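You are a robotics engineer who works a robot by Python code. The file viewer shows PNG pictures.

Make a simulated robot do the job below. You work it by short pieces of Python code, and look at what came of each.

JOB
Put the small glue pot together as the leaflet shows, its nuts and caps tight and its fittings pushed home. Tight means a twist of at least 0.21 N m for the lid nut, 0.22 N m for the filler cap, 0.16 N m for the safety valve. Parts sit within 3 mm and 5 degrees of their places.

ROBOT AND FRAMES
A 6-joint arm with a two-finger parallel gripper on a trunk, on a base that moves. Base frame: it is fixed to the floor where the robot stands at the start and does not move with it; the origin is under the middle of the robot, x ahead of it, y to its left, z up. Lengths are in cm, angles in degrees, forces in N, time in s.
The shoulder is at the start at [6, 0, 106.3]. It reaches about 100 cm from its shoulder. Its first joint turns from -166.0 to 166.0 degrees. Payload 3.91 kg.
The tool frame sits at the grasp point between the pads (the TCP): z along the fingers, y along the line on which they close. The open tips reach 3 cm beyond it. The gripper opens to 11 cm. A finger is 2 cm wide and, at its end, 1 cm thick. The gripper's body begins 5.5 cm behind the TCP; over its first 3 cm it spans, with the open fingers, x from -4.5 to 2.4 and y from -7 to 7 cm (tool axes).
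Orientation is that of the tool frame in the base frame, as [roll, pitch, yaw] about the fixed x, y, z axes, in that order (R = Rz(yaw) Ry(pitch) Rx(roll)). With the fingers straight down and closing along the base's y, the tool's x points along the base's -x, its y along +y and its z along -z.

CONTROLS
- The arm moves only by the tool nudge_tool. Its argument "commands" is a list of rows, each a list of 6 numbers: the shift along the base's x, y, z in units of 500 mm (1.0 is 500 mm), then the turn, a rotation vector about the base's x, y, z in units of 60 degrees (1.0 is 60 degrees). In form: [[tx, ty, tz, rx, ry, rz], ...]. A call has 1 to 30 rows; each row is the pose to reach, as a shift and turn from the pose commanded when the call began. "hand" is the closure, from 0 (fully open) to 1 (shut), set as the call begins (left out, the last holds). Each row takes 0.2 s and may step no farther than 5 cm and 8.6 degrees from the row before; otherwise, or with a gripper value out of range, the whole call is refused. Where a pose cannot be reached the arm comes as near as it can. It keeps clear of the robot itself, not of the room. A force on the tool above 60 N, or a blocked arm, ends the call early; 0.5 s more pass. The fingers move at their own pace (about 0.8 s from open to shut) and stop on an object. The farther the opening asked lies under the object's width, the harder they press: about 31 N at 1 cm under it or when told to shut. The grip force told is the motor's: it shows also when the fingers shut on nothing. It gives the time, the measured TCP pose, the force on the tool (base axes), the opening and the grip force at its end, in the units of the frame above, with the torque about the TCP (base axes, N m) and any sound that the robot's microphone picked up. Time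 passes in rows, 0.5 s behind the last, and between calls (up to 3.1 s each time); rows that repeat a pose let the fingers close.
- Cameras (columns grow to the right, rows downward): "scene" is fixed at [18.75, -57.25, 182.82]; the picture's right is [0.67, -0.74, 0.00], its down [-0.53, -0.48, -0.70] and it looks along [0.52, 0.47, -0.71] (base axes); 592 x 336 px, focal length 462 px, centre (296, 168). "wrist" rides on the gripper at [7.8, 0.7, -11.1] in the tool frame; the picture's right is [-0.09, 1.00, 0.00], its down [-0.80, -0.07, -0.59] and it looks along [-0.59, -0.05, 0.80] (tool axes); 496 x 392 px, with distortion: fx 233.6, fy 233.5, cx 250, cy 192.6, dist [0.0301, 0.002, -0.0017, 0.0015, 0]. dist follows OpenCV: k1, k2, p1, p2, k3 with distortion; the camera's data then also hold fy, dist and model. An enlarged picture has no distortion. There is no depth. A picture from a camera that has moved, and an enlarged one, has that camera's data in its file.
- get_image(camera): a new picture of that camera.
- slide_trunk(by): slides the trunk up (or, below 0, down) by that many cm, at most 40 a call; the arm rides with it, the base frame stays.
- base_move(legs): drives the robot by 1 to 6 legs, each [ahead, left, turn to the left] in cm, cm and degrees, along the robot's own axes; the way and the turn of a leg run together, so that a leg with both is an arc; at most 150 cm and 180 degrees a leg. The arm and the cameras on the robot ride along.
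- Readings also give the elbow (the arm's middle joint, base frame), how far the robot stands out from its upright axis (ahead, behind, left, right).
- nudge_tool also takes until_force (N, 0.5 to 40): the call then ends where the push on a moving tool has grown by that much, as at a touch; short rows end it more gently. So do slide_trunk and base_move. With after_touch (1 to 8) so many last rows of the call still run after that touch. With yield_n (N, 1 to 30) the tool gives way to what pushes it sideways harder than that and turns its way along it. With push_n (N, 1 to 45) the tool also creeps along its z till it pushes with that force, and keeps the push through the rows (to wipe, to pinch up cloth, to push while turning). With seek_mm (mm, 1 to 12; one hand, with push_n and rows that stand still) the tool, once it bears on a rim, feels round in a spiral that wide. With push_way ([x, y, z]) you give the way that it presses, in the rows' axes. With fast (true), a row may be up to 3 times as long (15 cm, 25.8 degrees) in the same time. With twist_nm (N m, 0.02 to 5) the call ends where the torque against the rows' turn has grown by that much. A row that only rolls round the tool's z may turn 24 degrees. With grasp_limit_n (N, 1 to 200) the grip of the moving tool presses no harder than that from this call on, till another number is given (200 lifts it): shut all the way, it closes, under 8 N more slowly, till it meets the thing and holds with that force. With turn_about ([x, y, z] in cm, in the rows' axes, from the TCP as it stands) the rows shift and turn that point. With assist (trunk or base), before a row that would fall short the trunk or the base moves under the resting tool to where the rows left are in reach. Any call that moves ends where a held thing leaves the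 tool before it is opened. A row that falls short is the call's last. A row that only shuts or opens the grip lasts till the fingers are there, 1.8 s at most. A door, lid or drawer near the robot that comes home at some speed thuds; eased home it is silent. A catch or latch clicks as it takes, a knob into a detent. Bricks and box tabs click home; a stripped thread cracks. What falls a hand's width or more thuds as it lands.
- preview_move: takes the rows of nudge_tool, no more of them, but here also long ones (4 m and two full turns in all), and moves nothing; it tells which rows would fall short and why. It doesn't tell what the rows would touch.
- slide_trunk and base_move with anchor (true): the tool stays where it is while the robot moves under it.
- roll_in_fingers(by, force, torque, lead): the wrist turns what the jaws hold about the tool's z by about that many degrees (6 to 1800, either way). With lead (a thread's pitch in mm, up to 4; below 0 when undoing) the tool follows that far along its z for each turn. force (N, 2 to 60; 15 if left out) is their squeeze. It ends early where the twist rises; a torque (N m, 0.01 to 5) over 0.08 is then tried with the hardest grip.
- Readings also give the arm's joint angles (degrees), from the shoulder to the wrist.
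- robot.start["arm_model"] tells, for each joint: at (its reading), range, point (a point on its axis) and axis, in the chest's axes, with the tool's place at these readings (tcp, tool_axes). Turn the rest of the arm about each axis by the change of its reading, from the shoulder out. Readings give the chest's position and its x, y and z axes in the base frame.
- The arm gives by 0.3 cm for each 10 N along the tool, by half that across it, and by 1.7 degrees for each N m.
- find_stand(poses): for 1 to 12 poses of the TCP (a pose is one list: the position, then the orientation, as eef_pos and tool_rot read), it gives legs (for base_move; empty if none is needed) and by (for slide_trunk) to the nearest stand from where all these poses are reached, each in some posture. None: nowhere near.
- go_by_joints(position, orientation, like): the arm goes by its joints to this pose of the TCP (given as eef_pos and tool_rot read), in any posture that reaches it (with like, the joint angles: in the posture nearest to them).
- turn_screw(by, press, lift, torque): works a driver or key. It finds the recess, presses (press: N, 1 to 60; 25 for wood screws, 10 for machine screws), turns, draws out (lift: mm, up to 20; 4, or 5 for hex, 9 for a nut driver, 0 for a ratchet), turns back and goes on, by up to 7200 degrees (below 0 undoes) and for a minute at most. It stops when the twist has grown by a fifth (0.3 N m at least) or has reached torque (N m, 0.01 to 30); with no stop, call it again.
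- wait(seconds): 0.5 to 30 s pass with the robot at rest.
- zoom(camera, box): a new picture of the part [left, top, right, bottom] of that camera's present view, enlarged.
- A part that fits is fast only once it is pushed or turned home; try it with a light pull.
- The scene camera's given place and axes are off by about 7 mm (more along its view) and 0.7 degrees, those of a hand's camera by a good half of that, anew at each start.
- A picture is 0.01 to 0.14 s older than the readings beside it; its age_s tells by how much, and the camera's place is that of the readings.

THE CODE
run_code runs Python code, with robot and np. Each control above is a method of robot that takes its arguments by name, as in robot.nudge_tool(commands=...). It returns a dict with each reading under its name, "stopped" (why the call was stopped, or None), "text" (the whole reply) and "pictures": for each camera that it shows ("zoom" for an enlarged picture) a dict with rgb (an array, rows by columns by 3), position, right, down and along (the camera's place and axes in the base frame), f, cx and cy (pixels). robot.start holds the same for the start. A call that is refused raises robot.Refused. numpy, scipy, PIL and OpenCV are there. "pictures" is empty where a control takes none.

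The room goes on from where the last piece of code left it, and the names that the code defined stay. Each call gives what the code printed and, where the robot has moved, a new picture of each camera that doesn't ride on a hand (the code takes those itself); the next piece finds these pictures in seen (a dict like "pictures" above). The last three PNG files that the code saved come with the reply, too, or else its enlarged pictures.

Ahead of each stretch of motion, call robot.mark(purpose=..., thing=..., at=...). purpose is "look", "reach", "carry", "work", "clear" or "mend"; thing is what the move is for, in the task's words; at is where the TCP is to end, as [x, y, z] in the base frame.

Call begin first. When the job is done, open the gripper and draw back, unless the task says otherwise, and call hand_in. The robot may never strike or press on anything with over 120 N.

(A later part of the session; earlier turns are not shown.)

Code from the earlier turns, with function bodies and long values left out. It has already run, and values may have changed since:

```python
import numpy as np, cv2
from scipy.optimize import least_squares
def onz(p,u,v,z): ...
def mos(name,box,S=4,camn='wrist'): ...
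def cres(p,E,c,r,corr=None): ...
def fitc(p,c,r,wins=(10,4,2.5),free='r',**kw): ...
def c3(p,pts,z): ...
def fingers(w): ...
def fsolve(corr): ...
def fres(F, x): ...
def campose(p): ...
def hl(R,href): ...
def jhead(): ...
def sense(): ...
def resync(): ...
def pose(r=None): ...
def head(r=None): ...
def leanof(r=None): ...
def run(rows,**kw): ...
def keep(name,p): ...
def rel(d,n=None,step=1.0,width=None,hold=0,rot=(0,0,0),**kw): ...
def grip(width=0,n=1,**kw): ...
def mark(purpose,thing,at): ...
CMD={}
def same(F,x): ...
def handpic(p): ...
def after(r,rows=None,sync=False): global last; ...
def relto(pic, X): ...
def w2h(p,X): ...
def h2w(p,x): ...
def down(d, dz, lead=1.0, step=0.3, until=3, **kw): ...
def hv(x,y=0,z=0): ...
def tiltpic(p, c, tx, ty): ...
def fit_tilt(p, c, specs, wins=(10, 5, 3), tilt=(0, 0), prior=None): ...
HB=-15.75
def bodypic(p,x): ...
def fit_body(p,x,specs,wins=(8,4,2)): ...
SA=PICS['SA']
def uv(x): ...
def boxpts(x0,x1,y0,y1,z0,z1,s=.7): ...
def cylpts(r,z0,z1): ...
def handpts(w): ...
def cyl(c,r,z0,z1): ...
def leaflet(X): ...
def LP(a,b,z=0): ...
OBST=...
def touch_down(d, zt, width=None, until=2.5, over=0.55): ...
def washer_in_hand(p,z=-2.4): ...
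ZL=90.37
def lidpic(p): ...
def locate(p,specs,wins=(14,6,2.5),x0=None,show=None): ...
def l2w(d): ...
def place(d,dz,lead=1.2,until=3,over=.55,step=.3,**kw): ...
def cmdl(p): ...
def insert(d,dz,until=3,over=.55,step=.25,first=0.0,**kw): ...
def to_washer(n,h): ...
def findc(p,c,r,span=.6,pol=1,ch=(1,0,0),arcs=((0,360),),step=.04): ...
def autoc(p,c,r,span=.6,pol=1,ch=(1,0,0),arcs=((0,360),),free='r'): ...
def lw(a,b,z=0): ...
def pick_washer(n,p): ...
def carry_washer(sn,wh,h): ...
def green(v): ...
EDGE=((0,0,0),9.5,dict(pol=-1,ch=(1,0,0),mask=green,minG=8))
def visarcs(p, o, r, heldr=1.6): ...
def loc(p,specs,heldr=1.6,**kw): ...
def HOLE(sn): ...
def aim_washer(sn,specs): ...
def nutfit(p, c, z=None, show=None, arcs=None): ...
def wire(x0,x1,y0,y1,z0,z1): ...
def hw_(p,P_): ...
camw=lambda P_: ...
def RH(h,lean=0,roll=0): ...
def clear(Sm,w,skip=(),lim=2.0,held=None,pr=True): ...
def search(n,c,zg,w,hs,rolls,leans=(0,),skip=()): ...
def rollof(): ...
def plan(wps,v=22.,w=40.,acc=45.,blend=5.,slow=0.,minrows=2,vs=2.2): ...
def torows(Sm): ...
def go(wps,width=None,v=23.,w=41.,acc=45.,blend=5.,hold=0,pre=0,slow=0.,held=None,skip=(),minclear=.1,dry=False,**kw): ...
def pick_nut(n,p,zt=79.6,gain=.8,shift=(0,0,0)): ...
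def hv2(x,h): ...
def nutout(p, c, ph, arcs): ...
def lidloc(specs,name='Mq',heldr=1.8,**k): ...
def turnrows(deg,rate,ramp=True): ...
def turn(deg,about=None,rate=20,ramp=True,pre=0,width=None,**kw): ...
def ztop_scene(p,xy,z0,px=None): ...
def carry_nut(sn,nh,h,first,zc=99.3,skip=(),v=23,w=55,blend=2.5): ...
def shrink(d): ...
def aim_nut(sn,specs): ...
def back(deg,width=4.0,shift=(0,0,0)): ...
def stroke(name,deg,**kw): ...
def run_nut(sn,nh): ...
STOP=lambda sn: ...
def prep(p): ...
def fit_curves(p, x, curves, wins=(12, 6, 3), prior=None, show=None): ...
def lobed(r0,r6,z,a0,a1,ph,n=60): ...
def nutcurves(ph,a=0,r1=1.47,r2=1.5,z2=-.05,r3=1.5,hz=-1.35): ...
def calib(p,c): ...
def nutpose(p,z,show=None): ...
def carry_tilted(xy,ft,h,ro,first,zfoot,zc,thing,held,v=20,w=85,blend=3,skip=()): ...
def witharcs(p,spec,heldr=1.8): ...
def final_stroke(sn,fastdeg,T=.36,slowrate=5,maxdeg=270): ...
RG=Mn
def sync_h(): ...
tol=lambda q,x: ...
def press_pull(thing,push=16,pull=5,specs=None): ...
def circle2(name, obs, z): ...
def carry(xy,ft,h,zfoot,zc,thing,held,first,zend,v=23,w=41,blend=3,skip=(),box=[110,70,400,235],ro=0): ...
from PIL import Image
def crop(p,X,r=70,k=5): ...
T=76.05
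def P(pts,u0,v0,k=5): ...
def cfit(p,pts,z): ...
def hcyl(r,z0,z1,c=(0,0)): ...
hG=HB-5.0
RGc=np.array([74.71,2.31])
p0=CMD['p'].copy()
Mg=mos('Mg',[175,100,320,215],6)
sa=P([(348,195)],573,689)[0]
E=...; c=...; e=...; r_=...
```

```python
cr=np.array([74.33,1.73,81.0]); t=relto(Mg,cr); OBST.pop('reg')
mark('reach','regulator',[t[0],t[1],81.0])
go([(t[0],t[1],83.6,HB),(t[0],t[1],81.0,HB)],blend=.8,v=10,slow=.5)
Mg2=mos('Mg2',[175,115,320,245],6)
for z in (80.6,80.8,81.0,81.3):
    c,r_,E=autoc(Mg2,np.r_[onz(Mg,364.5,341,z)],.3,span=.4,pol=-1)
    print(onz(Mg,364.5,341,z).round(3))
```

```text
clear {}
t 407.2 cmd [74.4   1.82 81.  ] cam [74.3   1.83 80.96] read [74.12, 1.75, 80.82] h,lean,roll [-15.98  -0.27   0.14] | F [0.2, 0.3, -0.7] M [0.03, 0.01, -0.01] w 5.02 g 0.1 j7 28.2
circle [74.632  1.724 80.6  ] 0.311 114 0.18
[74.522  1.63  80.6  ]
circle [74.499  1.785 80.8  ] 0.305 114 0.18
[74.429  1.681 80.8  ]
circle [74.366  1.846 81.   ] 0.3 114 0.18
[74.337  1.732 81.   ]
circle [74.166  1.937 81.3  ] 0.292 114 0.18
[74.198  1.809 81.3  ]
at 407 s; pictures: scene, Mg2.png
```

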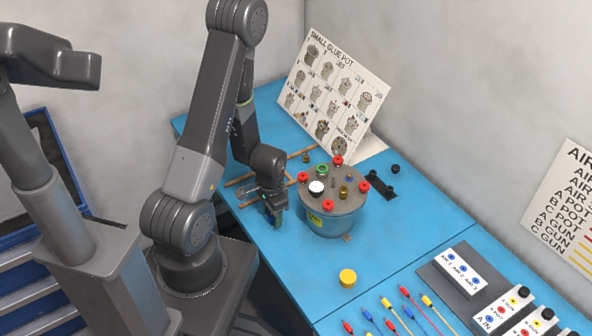

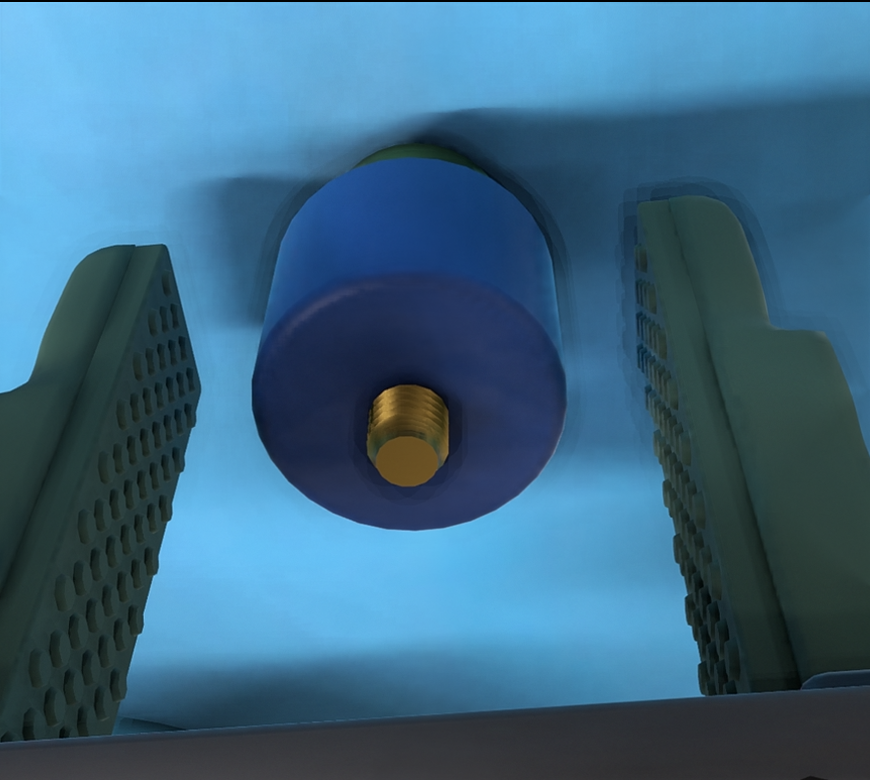

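```python
grip(0)
Mh=mos('Mh',[175,115,320,245],6)
hpp=handpic(Mh)
for z in (-.2,0,.2):
    c,r_=c3(hpp,[(376,461),(407,436),(438,461)],z); c,r_,E=autoc(hpp,c,.3,span=.3,pol=-1)
for z in (-1.2,-1.0,-.8):
    c,r_=c3(hpp,[(252,400),(410,529),(566,400)],z); c,r_,E,e=fitc(hpp,c,r_,wins=(5,2),pol=1,ch=(0,1,0),arcs=((-70,70),)); print('top',c.round(3),r_,len(E),e)
print(w2h(Mh,[74.35,1.8,T]))
```

```text
t 408.5 cmd [74.4   1.82 81.  ] cam [74.43  1.8  80.86] read [74.12, 1.77, 80.82] h,lean,roll [-15.89   0.18   0.24] | F [-0.5, -1.6, 2.4] M [-0.05, -0.02, 0.04] w 3.04 g 31.0 j7 30.2
   > mean force: [0.18, -0.22, 0.3]
circle [ 0.208 -0.037 -0.2  ] 0.308 113 0.19
circle [ 0.062 -0.013  0.   ] 0.302 113 0.19
circle [-0.084  0.01   0.2  ] 0.297 113 0.19
top [ 0.283 -0.06  -1.2  ] 1.614280650456641 43 0.23783527525276227
top [ 0.147 -0.038 -1.   ] 1.5875587558582942 43 0.23783527462220486
top [ 0.012 -0.016 -0.8  ] 1.5608368577962828 43 0.23783527509544516
[-0.08841371 -0.03686457 -4.81074692]
at 409 s; pictures: scene, Mh.png
```

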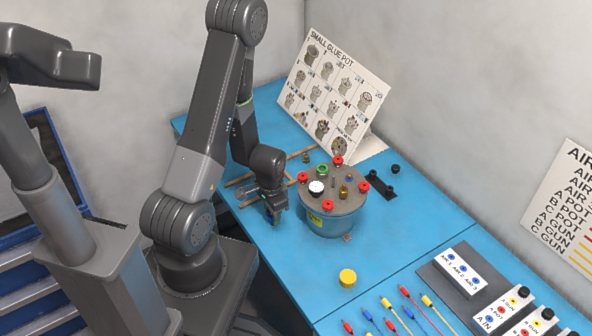

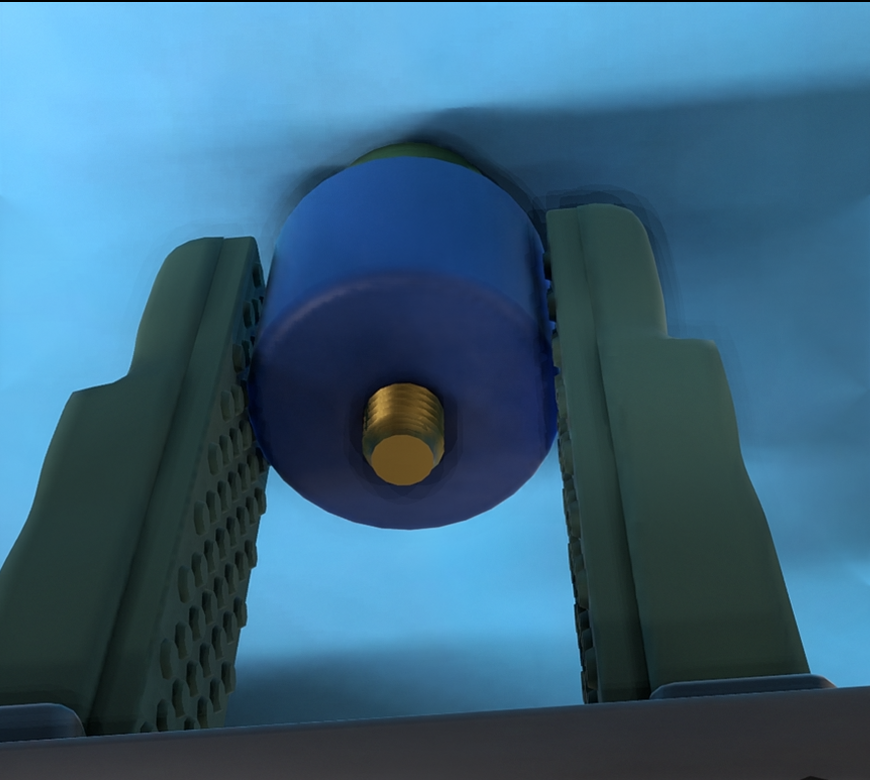

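```python
ft=np.array([.02,-.01,-4.85]); held=np.r_[hcyl(1.6,-3.35,-.8),hcyl(1.15,-4.85,-3.35)]
p0=CMD['p'].copy()
Mp=carry(lw(5.52,0,0),ft,HB,ZL+1.95,101.0,'regulator',held,[(p0[0],p0[1],101.0,HB)],ZL+5.2,blend=[4.5,3],skip=('rstub',),box=[100,70,410,260])
```

```text
clear {('held', 'rod'): (1.5, [87.8, -8.2, 101.0])}
t 411.8 cmd [ 91.77 -11.26  97.17] cam [ 91.61 -11.47  97.13] read [91.69, -11.36, 97.07] h,lean,roll [-15.9   -0.06   0.06] | F [0.4, -0.2, -1.4] M [0.03, -0.05, 0.01] w 3.04 g 31.3 j7 9.4
at 412 s; pictures: scene, Mp.png
```

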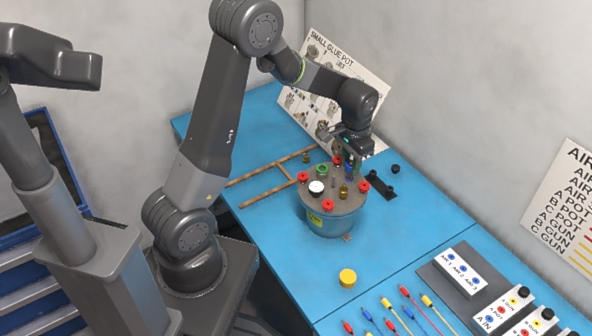

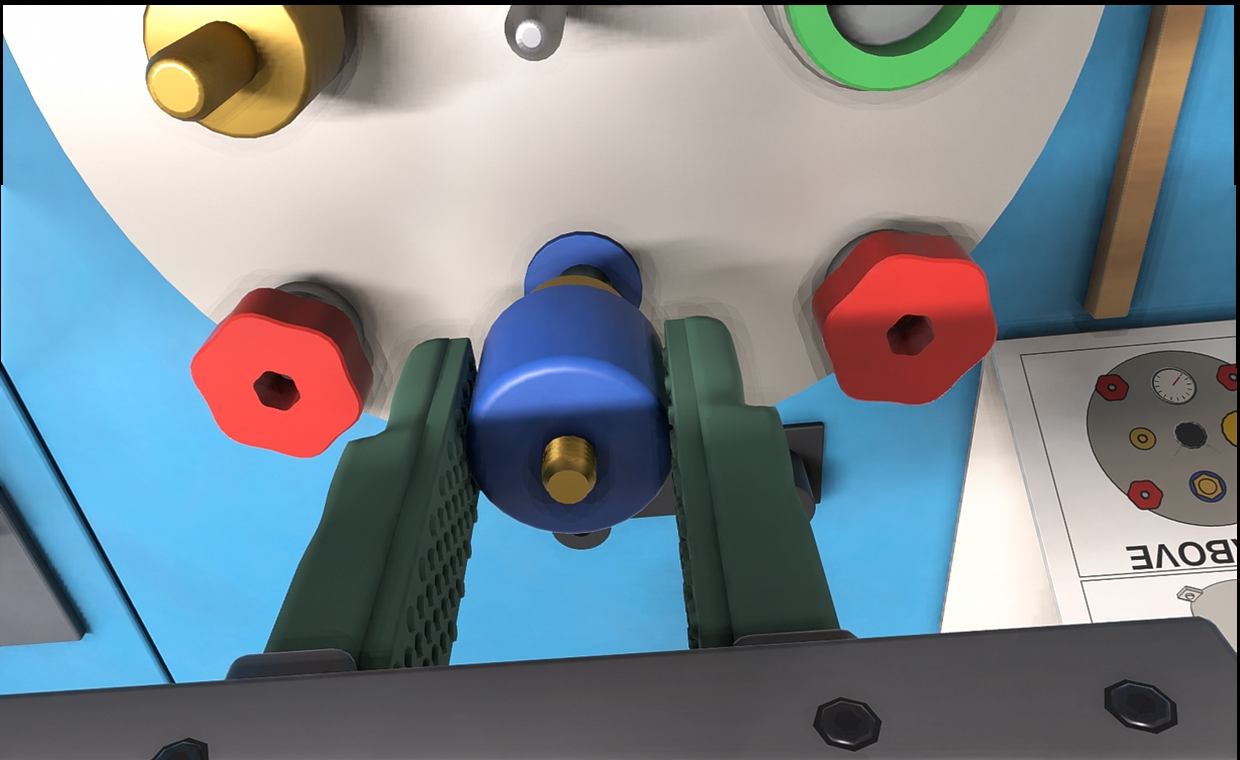

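```python
q=locate(Mp,[witharcs(Mp,EDGE)])
Mq=mos('Mq',[205,115,288,175],6)
qq=lidpic(Mq); qq['position']=qq['position']+(q['position']-lidpic(Mp)['position'])
for fr in ('r',''):
    c,r_,E,e=fitc(qq,np.array([5.52,0,0.]),1.19,wins=(10,3),pol=1,ch=(1,0,0),arcs=((95,265),),free=fr); print('disc',c.round(3),r_,len(E),e)
print('foot',tol(q,ft).round(3),'cmd',cmdl(Mp).round(3), q['Rt'].apply([0,0,1]))
hpp=handpic(Mp); c,r_,E=autoc(hpp,np.array([.02,0,.06]),.3,span=.3,pol=-1)
Image.fromarray(Mq['rgb']).resize((996,720),Image.LANCZOS).save('Mq.png')
```

```text
locate [0.031 0.221 0.075] [(35, 0.14)]
disc [ 5.494 -0.006  0.   ] 1.1924392381704334 53 0.2462301154120345
disc [ 5.491 -0.006  0.   ] 1.19 53 0.24658574597315586
foot [ 5.437 -0.098  1.987] cmd [ 5.483 -0.078  6.8  ] [-0.00097105  0.00112812 -0.99999889]
circle [ 0.024 -0.007  0.06 ] 0.301 107 0.14
at 412 s; pictures: Mq.png
```

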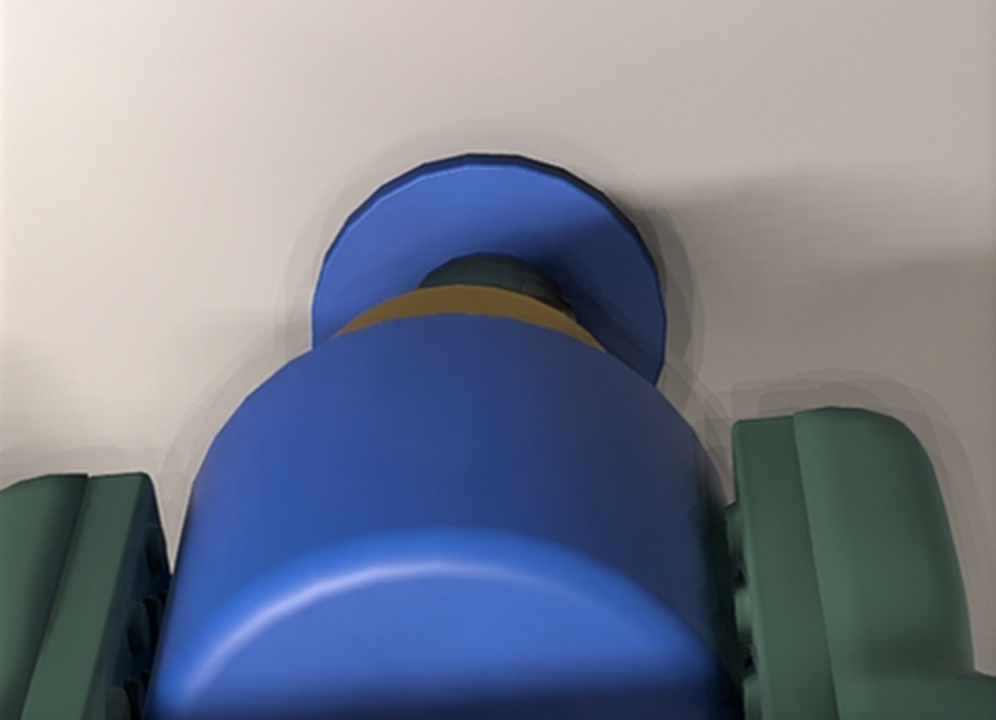

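```python
d=l2w(np.array([.058,.092]))[:2]*.7
mark('carry','regulator',CMD['p']+[d[0],d[1],-1.8])
insert(d,1.8,until=10)
Mp=mos('Mp',[100,70,410,260],4); q=locate(Mp,[witharcs(Mp,EDGE)]); print('foot',tol(q,ft).round(3))
hpp=handpic(Mp); c,r_,E=autoc(hpp,np.array([.02,0,.06]),.3,span=.3,pol=-1)
```

```text
t 414.9 cmd [ 91.82 -11.21  95.38] cam [ 91.78 -11.29  95.4 ] read [91.83, -11.19, 95.34] h,lean,roll [-15.87  -0.25   0.2 ] | F [-1.9, -0.5, -1.2] M [0.06, 0.04, 0.04] w 3.07 g 31.3 j7 9.3
   > heard: snap
   > stopped in row 12: the force on the tool changed by as much as was asked; the commanded pose now lies on the row's line, as far along as the tool got
went down 1.79 of 1.8
locate [0.029 0.101 0.048] [(25, 0.13)]
foot [5.526 0.01  0.231]
circle [ 0.036 -0.013  0.06 ] 0.3 106 0.13
at 415 s; pictures: scene, Mp.png
```

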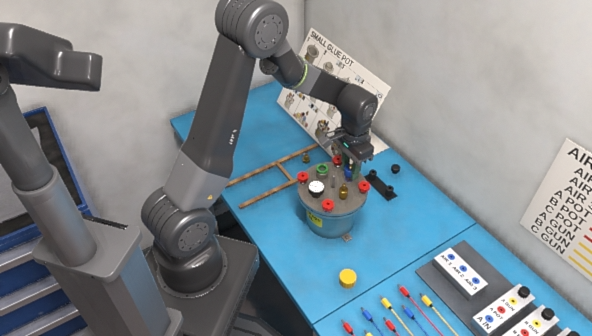

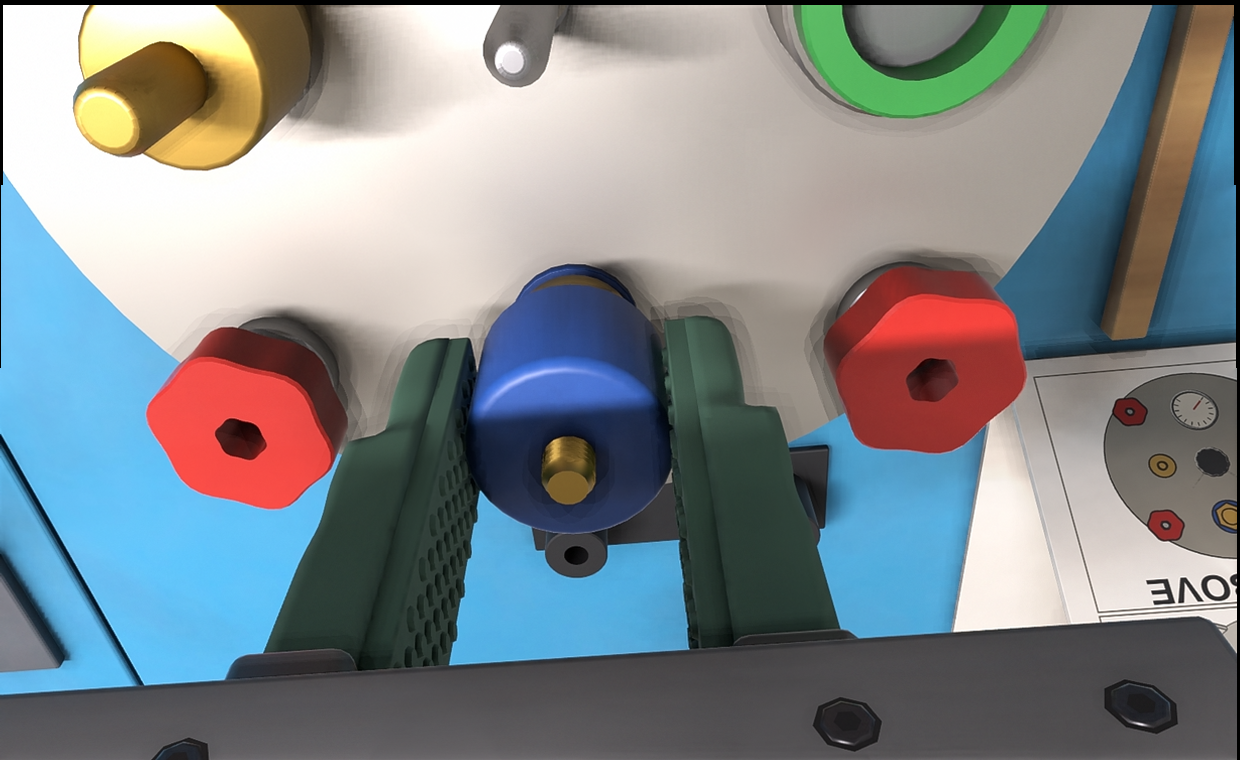

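```python
press_pull('regulator',push=16,pull=5)
Mp=mos('Mp',[100,70,410,260],4); q=locate(Mp,[witharcs(Mp,EDGE)]); print('foot',tol(q,ft).round(3))
hpp=handpic(Mp); c,r_,E=autoc(hpp,np.array([.02,0,.06]),.3,span=.3,pol=-1); RST=tol(q,c); print('reg stub top in lid frame',RST.round(3))
SCp=mos('SCp',[320,250,380,305],6,'scene')
Image.fromarray(SCp['rgb']).resize((1080,990),Image.LANCZOS).save('SCp.png')
```

```text
t 416.5 cmd [ 91.82 -11.21  95.08] cam [ 91.77 -11.29  95.4 ] read [91.84, -11.19, 95.34] h,lean,roll [-15.84  -0.28   0.19] | F [-2.3, 1.0, 0.9] M [0.07, 0.04, 0.04] w 3.07 g 30.6 j7 9.2
   > stopped in row 6: the force on the tool changed by as much as was asked; the commanded pose now lies on the row's line, as far along as the tool got
t 417.9 cmd [ 91.82 -11.21  95.38] cam [ 91.77 -11.29  95.4 ] read [91.83, -11.19, 95.34] h,lean,roll [-15.85  -0.22   0.19] | F [0.5, 1.0, -0.6] M [0.04, 0.02, 0.04] w 3.07 g 31.0 j7 9.2
   > stopped in row 4: the force on the tool changed by as much as was asked; the commanded pose now lies on the row's line, as far along as the tool got
sank 0.0 rose -0.0
locate [0.027 0.1   0.055] [(25, 0.13)]
foot [5.524 0.007 0.233]
circle [ 0.035 -0.015  0.06 ] 0.3 109 0.13
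reg stub top in lid frame [ 5.558 -0.014  5.143]
at 418 s; pictures: scene, Mp.png, SCp.png
```

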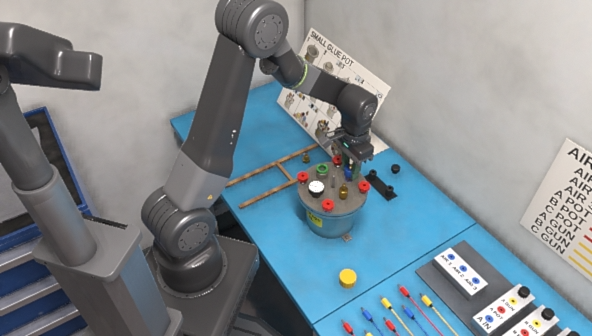

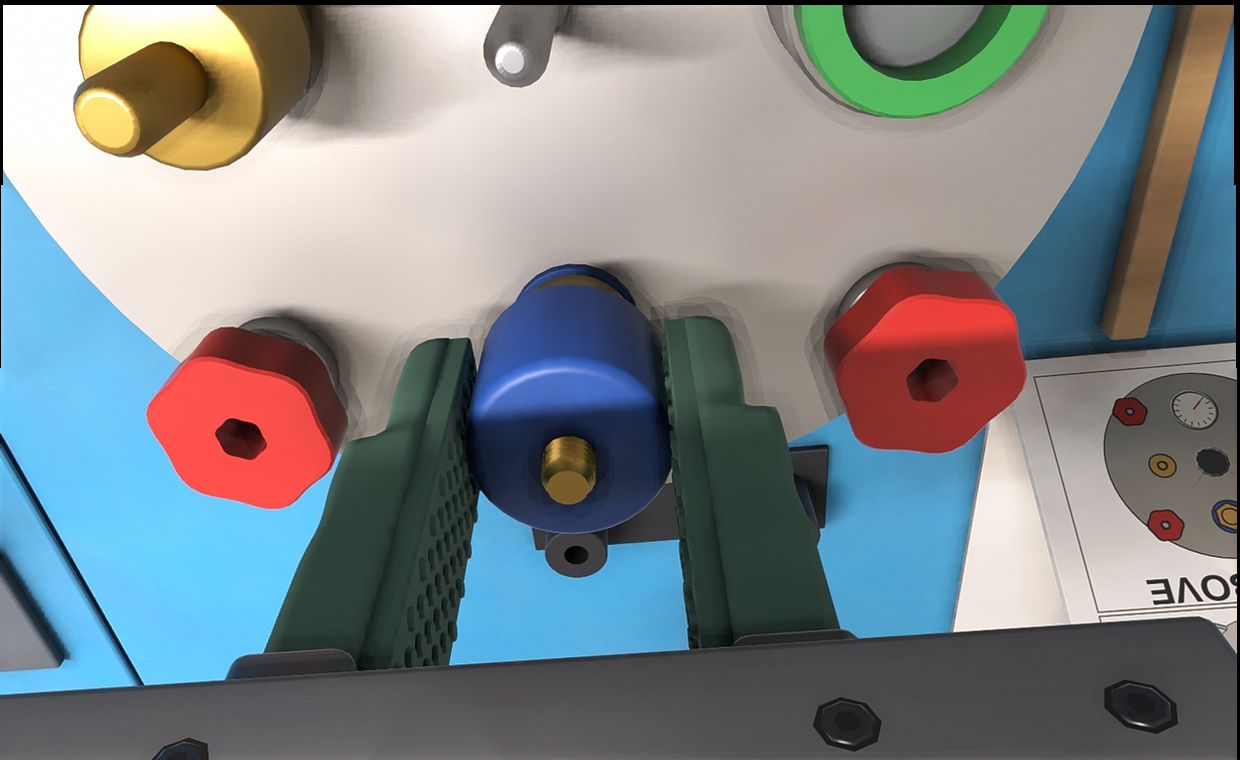

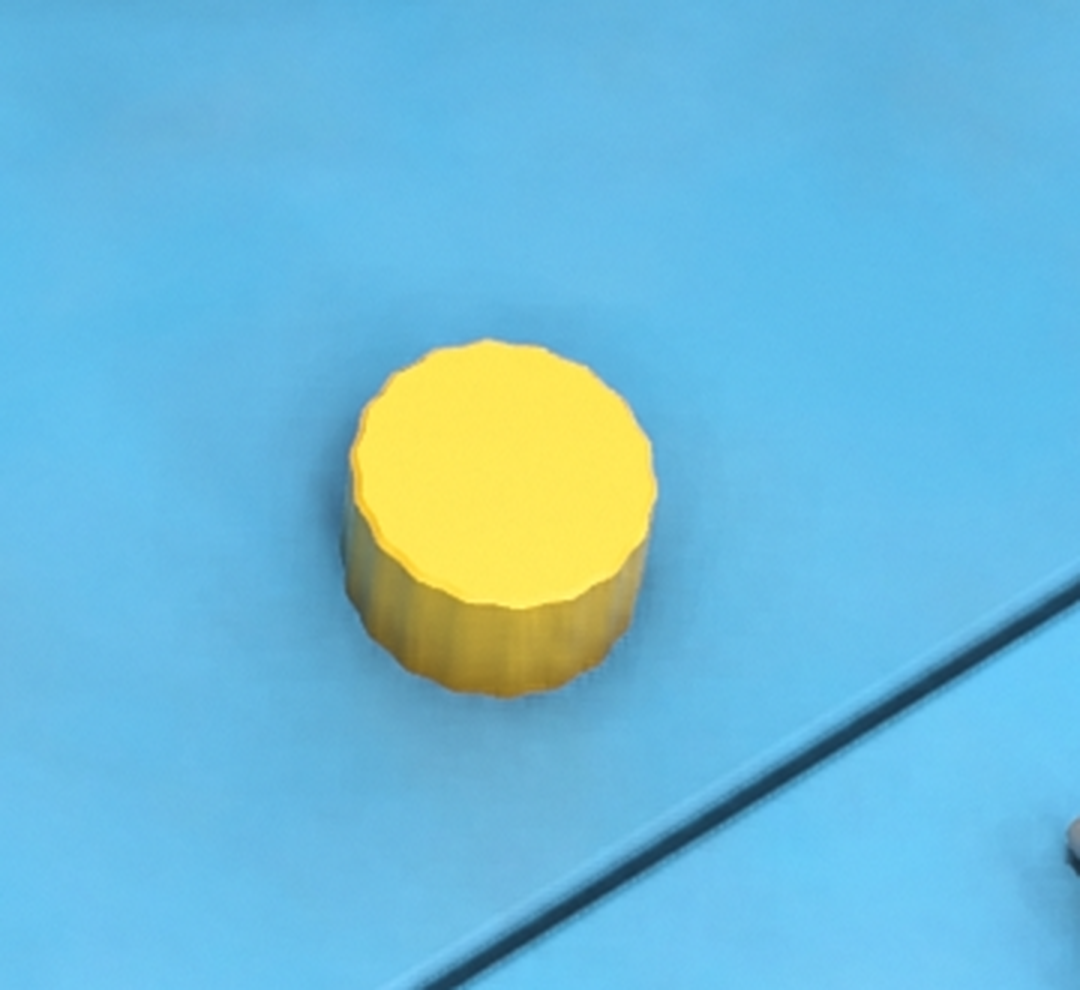

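```python
cb=P([(348,590),(400,660),(505,697),(600,660),(634,610)],0,0,3); ct=P([(351,465),(400,372),(490,341),(595,372),(656,480),(610,578),(520,608),(400,558)],0,0,3)
print(cfit(SCp,cb,T))
for z in (78.8,79,79.2,79.4): print(cfit(SCp,ct,z))
OBST['regM']=cyl(lw(5.52,0,0)[:2],1.6,ZL,ZL+4.3); OBST['regS']=cyl(lw(5.52,0,0)[:2],.4,ZL,ZL+5.2)
N=lw(0,5.2,0)
for zt in (4.6,5.0,5.5):
  for w in (4.3,5.0,5.4):
    print(zt,w,end=' '); clear([np.r_[N[:2],ZL+zt,h,0,0] for h in np.arange(-180,180,5.)],w,skip=('neck','strainer','lid','pot'),lim=1.5)
```

```text
(array([ 73.5 , -25.89,  76.05]), 2.15)
(array([ 73.38, -25.98,  78.8 ]), 2.16)
(array([ 73.27, -26.04,  79.  ]), 2.16)
(array([ 73.17, -26.1 ,  79.2 ]), 2.15)
(array([ 73.06, -26.16,  79.4 ]), 2.15)
4.6 4.3 clear {('fing', 'rod'): (0.73, [87.9, -4.7, 95.0]), ('fing', 'nS3'): (0.97, [87.9, -4.7, 95.0]), ('fing', 'nS4'): (0.97, [87.9, -4.7, 95.0])}
4.6 5.0 clear {('fing', 'rod'): (0.39, [87.9, -4.7, 95.0]), ('fing', 'nS3'): (0.64, [87.9, -4.7, 95.0]), ('fing', 'nS4'): (0.63, [87.9, -4.7, 95.0]), ('fing', 'wS3'): (1.5, [87.9, -4.7, 95.0]), ('fing', 'wS4'): (1.49, [87.9, -4.7, 95.0]), ('fing', 'gaugeM'): (1.2, [87.9, -4.7, 95.0])}
4.6 5.4 clear {('fing', 'rod'): (0.21, [87.9, -4.7, 95.0]), ('fing', 'regM'): (1.38, [87.9, -4.7, 95.0]), ('fing', 'nS3'): (0.45, [87.9, -4.7, 95.0]), ('fing', 'nS4'): (0.44, [87.9, -4.7, 95.0]), ('fing', 'wS3'): (1.36, [87.9, -4.7, 95.0]), ('fing', 'wS4'): (1.35, [87.9, -4.7, 95.0]), ('fing', 'gaugeM'): (1.03, [87.9, -4.7, 95.0])}
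5.0 4.3 clear {('fing', 'rod'): (0.77, [87.9, -4.7, 95.4]), ('fing', 'nS3'): (0.97, [87.9, -4.7, 95.4]), ('fing', 'nS4'): (0.97, [87.9, -4.7, 95.4])}
5.0 5.0 clear {('fing', 'rod'): (0.48, [87.9, -4.7, 95.4]), ('fing', 'nS3'): (0.64, [87.9, -4.7, 95.4]), ('fing', 'nS4'): (0.63, [87.9, -4.7, 95.4]), ('fing', 'gaugeM'): (1.42, [87.9, -4.7, 95.4])}
5.0 5.4 clear {('fing', 'rod'): (0.34, [87.9, -4.7, 95.4]), ('fing', 'regM'): (1.41, [87.9, -4.7, 95.4]), ('fing', 'nS3'): (0.45, [87.9, -4.7, 95.4]), ('fing', 'nS4'): (0.44, [87.9, -4.7, 95.4]), ('fing', 'gaugeM'): (1.29, [87.9, -4.7, 95.4])}
5.5 4.3 clear {('fing', 'rod'): (1.06, [87.9, -4.7, 95.9]), ('fing', 'nS3'): (0.97, [87.9, -4.7, 95.9]), ('fing', 'nS4'): (0.97, [87.9, -4.7, 95.9])}
5.5 5.0 clear {('fing', 'rod'): (0.86, [87.9, -4.7, 95.9]), ('fing', 'nS3'): (0.64, [87.9, -4.7, 95.9]), ('fing', 'nS4'): (0.63, [87.9, -4.7, 95.9])}
5.5 5.4 clear {('fing', 'rod'): (0.8, [87.9, -4.7, 95.9]), ('fing', 'nS3'): (0.45, [87.9, -4.7, 95.9]), ('fing', 'nS4'): (0.44, [87.9, -4.7, 95.9])}
at 418 s; pictures: none, as the robot has not moved
```

```python
C=np.array([73.42,-25.95]); OBST['cap']=cyl(C,2.2,T,78.8); p0=CMD['p'].copy(); hC=75.
mark('reach','filler cap',[C[0],C[1],80.3])
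W=[(p0[0],p0[1],101.2,HB),(C[0]+1.5,C[1]+1.5,98.5,hC-22),(C[0],C[1],83.6,hC)]
go(W,width=5.4,pre=2,blend=[2.2,7],slow=1.0,skip=('regM','regS','rstub'))
Mg=mos('Mg',[175,100,320,220],6)
```

```text
clear {('fing', 'nS4'): (0.55, [91.8, -11.2, 96.0]), ('fing', 'nS1'): (0.52, [91.8, -11.2, 96.0]), ('fing', 'tube'): (1.31, [84.3, -17.1, 100.0])}
t 422.3 cmd [ 73.42 -25.95  83.6 ] cam [ 73.39 -26.13  83.75] read [73.26, -26.13, 83.59] h,lean,roll [74.98  0.13  0.31] | F [0.1, 0.5, -0.2] M [0.0, 0.0, -0.01] w 5.35 g 0.0 j7 -108.8
at 422 s; pictures: scene, Mg.png
```

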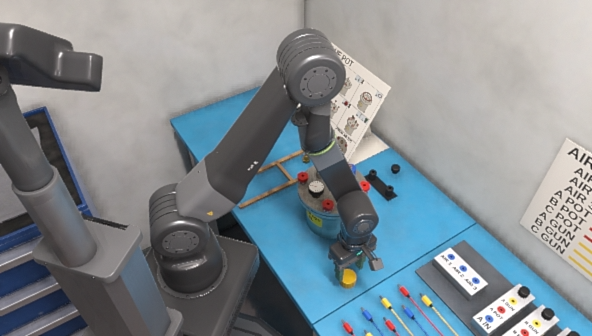

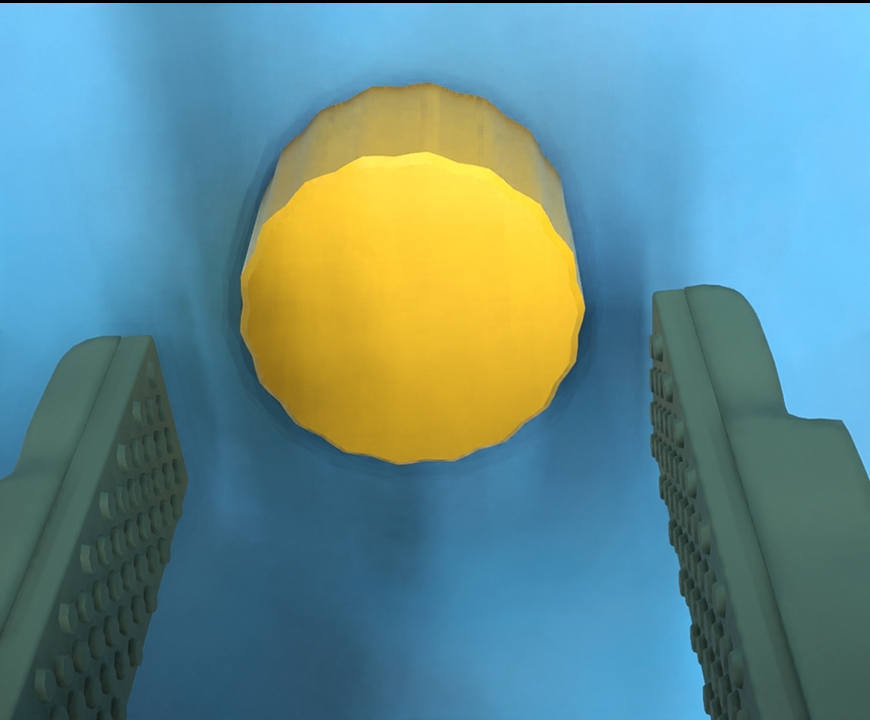

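```python
c,r_=c3(Mg,[(280,165),(420,84),(555,180)],T); cb_,rb_,Eb,e=fitc(Mg,c,r_,wins=(5,4),pol=-1,ch=(1,0,-1),arcs=((hC+180-55,hC+180+55),)); print('bottom',cb_.round(3),rb_,len(Eb),e)
for z in (78.4,78.6,78.8):
    c,r_=c3(Mg,[(242,320),(410,463),(584,310)],z); c,r_,E,e=fitc(Mg,c,r_,wins=(5,4),pol=-1,ch=(1,0,-1),arcs=((hC-105,hC+105),)); print('top',c.round(3),r_,len(E),e)
s=least_squares(lambda x:np.r_[cres(Mg,Eb,np.r_[x[:2],T],x[3]),cres(Mg,E,x[:3],x[3])],np.r_[c,r_]); print(s.x.round(3)); cc=s.x[:3]; rc=s.x[3]
X=np.array([onz(Mg,u,v,cc[2]) for u,v in E])[:,:2]-cc[:2]; a=np.arctan2(X[:,1],X[:,0]); rr=np.linalg.norm(X,axis=1)
for n in (12,16,18,20,24):
    z=np.mean((rr-rr.mean())*np.exp(1j*n*a)); print(n,round(abs(z)*2,3),round(np.degrees(np.angle(z))/n,1))
```

```text
bottom [ 73.488 -25.911  76.05 ] 2.1492277400189588 36 1.436885771445029
top [ 73.527 -25.826  78.4  ] 2.1911183891508506 70 1.3991812599198332
top [ 73.486 -25.92   78.6  ] 2.164108977715813 70 1.3991812599763942
top [ 73.445 -26.014  78.8  ] 2.1370995618509467 70 1.3991812499781189
[ 73.501 -25.887  78.544   2.168]
12 0.003 12.7
16 0.002 6.2
18 0.027 3.7
20 0.003 1.2
24 0.002 -2.3
at 422 s; pictures: none, as the robot has not moved
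```

```python
t=relto(Mg,cc); OBST.pop('cap')
mark('reach','filler cap',[t[0],t[1],80.15])
go([(t[0],t[1],82.2,hC),(t[0],t[1],80.15,hC)],blend=.8,v=10,slow=.5)
grip(0)
Mh=mos('Mh',[175,110,320,235],6)
```

```text
clear {}
t 423.4 cmd [ 73.53 -25.71  80.15] cam [ 73.46 -25.8   80.21] read [73.36, -25.72, 80.25] h,lean,roll [74.94  0.06  0.31] | F [0.4, -0.5, 0.6] M [0.0, 0.02, 0.03] w 5.35 g 0.0 j7 -108.2
t 424.8 cmd [ 73.53 -25.71  80.15] cam [ 73.49 -25.84  80.27] read [73.38, -25.75, 80.3] h,lean,roll [74.97  0.07  0.19] | F [0.7, -0.3, 2.0] M [0.03, -0.02, 0.01] w 4.28 g 31.3 j7 -108.4
   > mean force: [0.01, -0.34, 1.27]
at 425 s; pictures: scene, Mh.png
```

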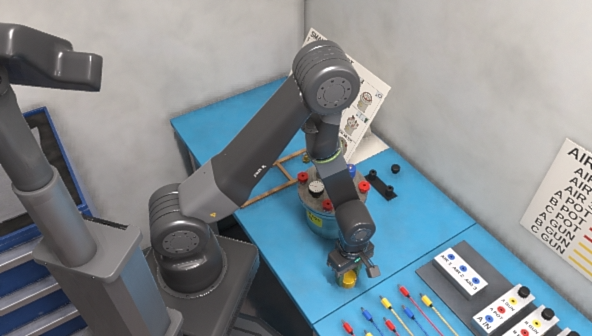

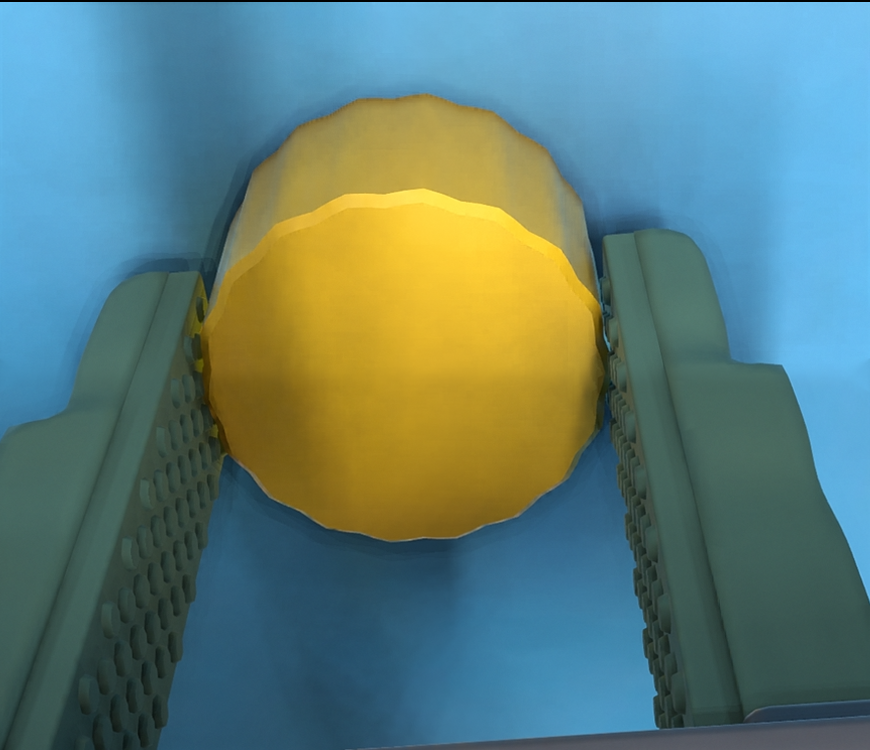

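```python
def capfit(p):
    h=handpic(p)
    _,_,Eb,e=fitc(h,np.array([0,0,-4.2]),2.17,wins=(9,4),pol=-1,ch=(1,0,-1),arcs=((122,238),))
    _,_,Et,e=fitc(h,np.array([0,0,-1.75]),2.17,wins=(9,4),pol=-1,ch=(1,0,-1),arcs=((-55,55),))
    _,_,En,e=fitc(h,np.array([0,0,-1.8]),2.17,wins=(7,4),pol=-1,ch=(1,1,0),arcs=((115,245),))
    def rad(E,c,ph):
        X=np.array([onz(h,u,v,c[2]) for u,v in E])[:,:2]-c[:2]; a=np.arctan2(X[:,1],X[:,0]); return np.linalg.norm(X,axis=1)-.03*np.cos(18*(a-ph))
    best=None
    for ph in np.radians([0,7,14]):
        s=least_squares(lambda x:np.r_[rad(Eb,x[[0,1,2]],x[5])-x[4],rad(En,x[[0,1,3]],x[5])-x[4],rad(Et,x[[0,1,3]]+[0,0,.03],x[5])-x[4]],[0,0,-4.2,-1.8,2.17,ph],loss='cauchy',f_scale=.02)
        if best is None or s.cost<best.cost: best=s
    print('cap',best.x[:5].round(3),round(np.degrees(best.x[5])%20,1),len(Eb),len(En),len(Et),round(float(np.median(np.abs(best.fun))),4)); return best.x
x=capfit(Mh); print(w2h(Mh,np.r_[cc[:2],T]),w2h(Mh,cc))
```

```text
cap [ 0.498 -0.113 -5.425 -2.733  2.315] 9.0 37 36 36 0.0042
[-0.05102361 -0.0415065  -4.21726526] [-0.0479166  -0.03314816 -1.72287299]
at 425 s; pictures: none, as the robot has not moved
```

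```python
def capfit(p,zb=None,r=None):
    h=handpic(p)
    _,_,Eb,e=fitc(h,np.array([0,0,-4.2]),2.17,wins=(9,4),pol=-1,ch=(1,0,-1),arcs=((122,238),))
    _,_,Et,e=fitc(h,np.array([0,0,-1.75]),2.17,wins=(9,4),pol=-1,ch=(1,0,-1),arcs=((-55,55),))
    _,_,En,e=fitc(h,np.array([0,0,-1.8]),2.17,wins=(7,4),pol=-1,ch=(1,1,0),arcs=((115,245),))
    def rad(E,c,ph):
        X=np.array([onz(h,u,v,c[2]) for u,v in E])[:,:2]-c[:2]; a=np.arctan2(X[:,1],X[:,0]); return np.linalg.norm(X,axis=1)-.03*np.cos(18*(a-ph))
    best=None
    for ph in np.radians([0,7,14]):
        s=least_squares(lambda x:np.r_[rad(Eb,x[[0,1,2]],x[5])-x[4],rad(En,x[[0,1,3]],x[5])-x[4],rad(Et,x[[0,1,3]]+[0,0,.03],x[5])-x[4],[3*(x[2]-zb) if zb else 10*(x[4]-r)]*5],[0,0,-4.2,-1.8,2.17,ph],loss='cauchy',f_scale=.02)
        if best is None or s.cost<best.cost: best=s
    print('cap',best.x[:5].round(3),round(np.degrees(best.x[5])%20,1),len(Eb),len(En),len(Et),round(float(np.median(np.abs(best.fun))),4)); return best.x
x=capfit(Mh,zb=-4.22); x=capfit(Mh,r=2.17)
```

```text
cap [-0.122 -0.011 -4.22  -1.727  2.143] 9.1 37 36 36 0.0044
cap [-0.023 -0.027 -4.411 -1.887  2.17 ] 9.1 37 36 36 0.0043
at 425 s; pictures: none, as the robot has not moved
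```

```python
ft=np.array([-.06,-.02,-4.28]); held=hcyl(2.2,-4.28,-1.75); p0=CMD['p'].copy(); hN=165.
Mp=carry(lw(0,5.2,0),ft,hN,ZL+3.15,101.2,'filler cap',held,[(p0[0],p0[1],84,hC+5),(p0[0]+.5,p0[1]+1,101.2,hC+38)],ZL+5.0,blend=[2,7,2.5],skip=('strainer','neck'),box=[100,50,410,240])
```

```text
clear {('held', 'tube'): (1.35, [82.9, -11.9, 101.2])}
t 428.7 cmd [87.82 -4.78 97.8 ] cam [87.81 -4.9  97.76] read [87.61, -4.92, 97.92] h,lean,roll [164.89  -0.08   0.33] | F [0.1, 0.7, -0.3] M [0.04, 0.05, 0.01] w 4.28 g 30.4 j7 -162.9
at 429 s; pictures: scene, Mp.png
```

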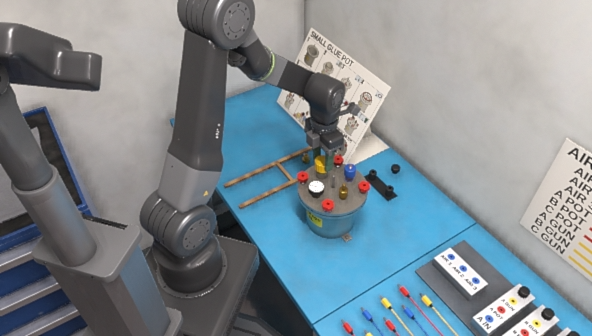

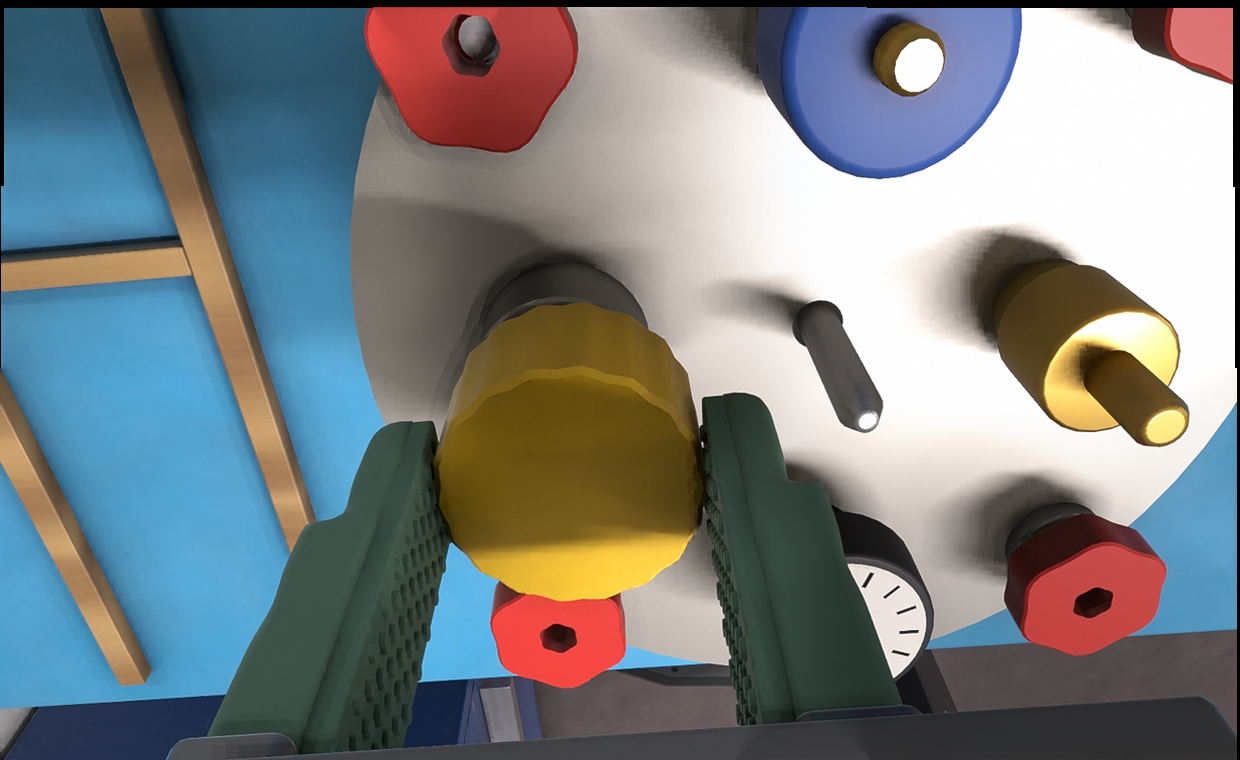

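```python
q=locate(Mp,[witharcs(Mp,EDGE),((0,0,0),.51,dict(pol=1,arcs=((-120,80),)))],show='a')
print('foot',tol(q,ft).round(3),'cmd',cmdl(Mp).round(3), q['Rt'].apply([0,0,1]))
c,r_,E=autoc(q,np.array([5.53,0,5.14]),.3,span=.3,pol=-1,ch=(0,0,1))
print('rod',onz(q,867,420,4.33).round(3),'nipple',onz(q,1163,426,5.35).round(3))
c,r_,E,e=fitc(q,np.array([0,5.2,0.]),1.7,wins=(6,3),pol=0,arcs=((-60,60),),free=''); print('neck foot',c.round(3),len(E),e)
Mq=mos('Mq',[205,100,288,160],6); Image.fromarray(Mq['rgb']).resize((996,720),Image.LANCZOS).save('Mq.png')
```

```text
locate [-0.09   0.003  0.163] [(35, 0.18), (36, 0.13)]
foot [-0.078  4.977  3.269] cmd [-0.077  5.091  7.43 ] [ 0.00137288 -0.00569832 -0.99998282]
circle [ 5.486 -0.019  5.14 ] 0.3 120 0.16
rod [ 0.048 -0.012  4.33 ] nipple [ 0.092 -4.368  5.35 ]
neck foot [0.053 5.209 0.   ] 23 0.3999577817985455
at 429 s; pictures: a.png, Mq.png
```

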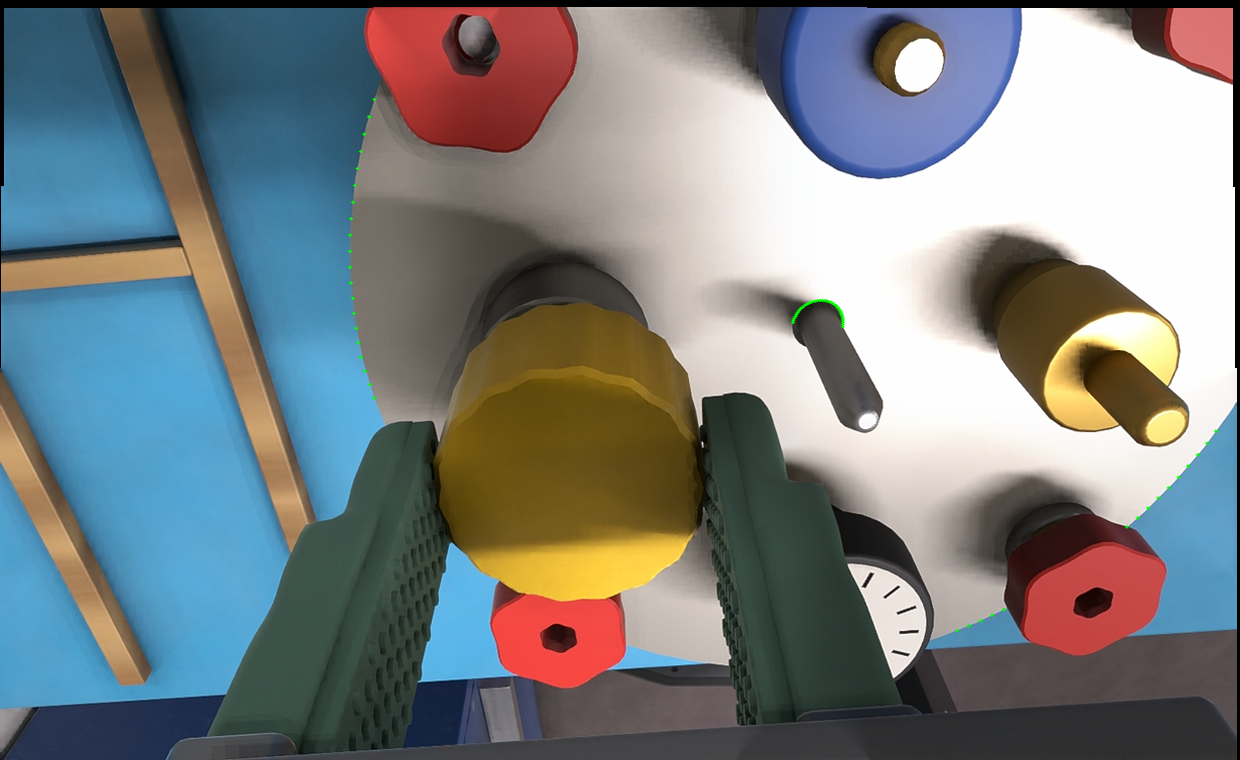

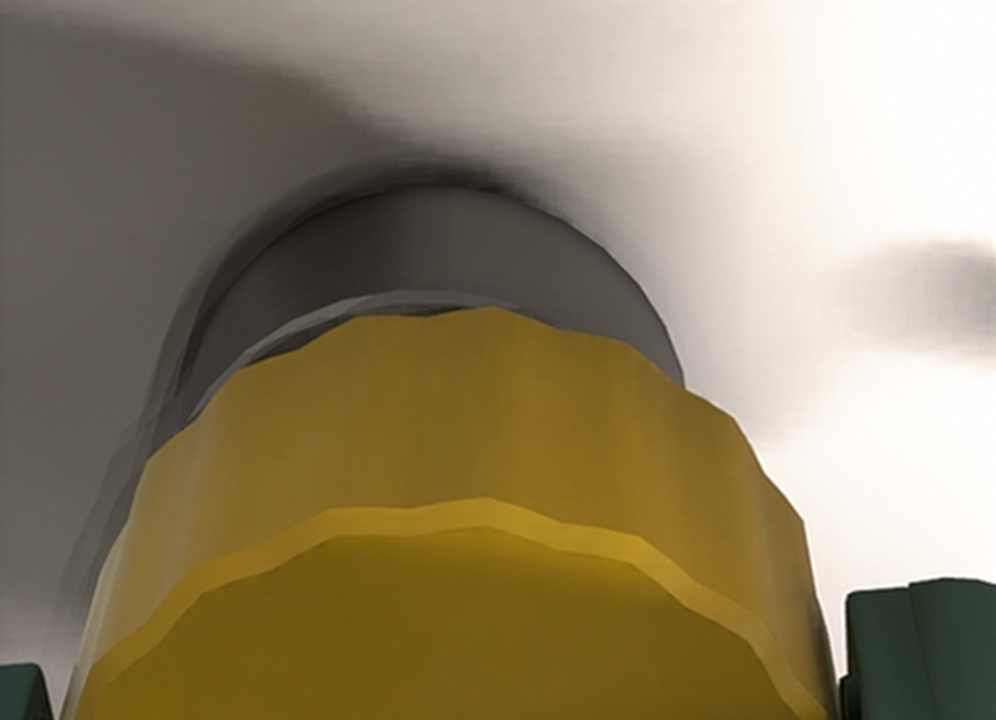

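```python
d=shrink(l2w(np.array([.10,.225]))); print(d)
mark('carry','filler cap',CMD['p']+[d[0],d[1],-2.4])
insert(d,2.6,until=6)
SPEC=lambda p:[witharcs(p,EDGE),((0,0,0),.51,dict(pol=1,arcs=((-120,80),)))]
Mp=mos('Mp',[100,50,410,240],4); q=locate(Mp,SPEC(Mp)); print('foot',tol(q,ft).round(3),q['Rt'].apply([0,0,1]).round(4))
```

```text
[0.11898349 0.14325277]
t 431.1 cmd [87.94 -4.64 96.65] cam [87.92 -4.64 96.65] read [87.77, -4.67, 96.64] h,lean,roll [164.87  -0.03   0.33] | F [0.4, 0.3, 0.5] M [0.0, 0.03, -0.01] w 4.28 g 31.1 j7 -162.5
   > stopped in row 9: the force on the tool changed by as much as was asked; the commanded pose now lies on the row's line, as far along as the tool got
went down 1.15 of 2.6
locate [-0.01   0.011  0.007] [(22, 0.3), (36, 0.08)]
foot [0.038 5.258 2.009] [ 0.0006 -0.0058 -1.    ]
at 431 s; pictures: scene, Mp.png
```

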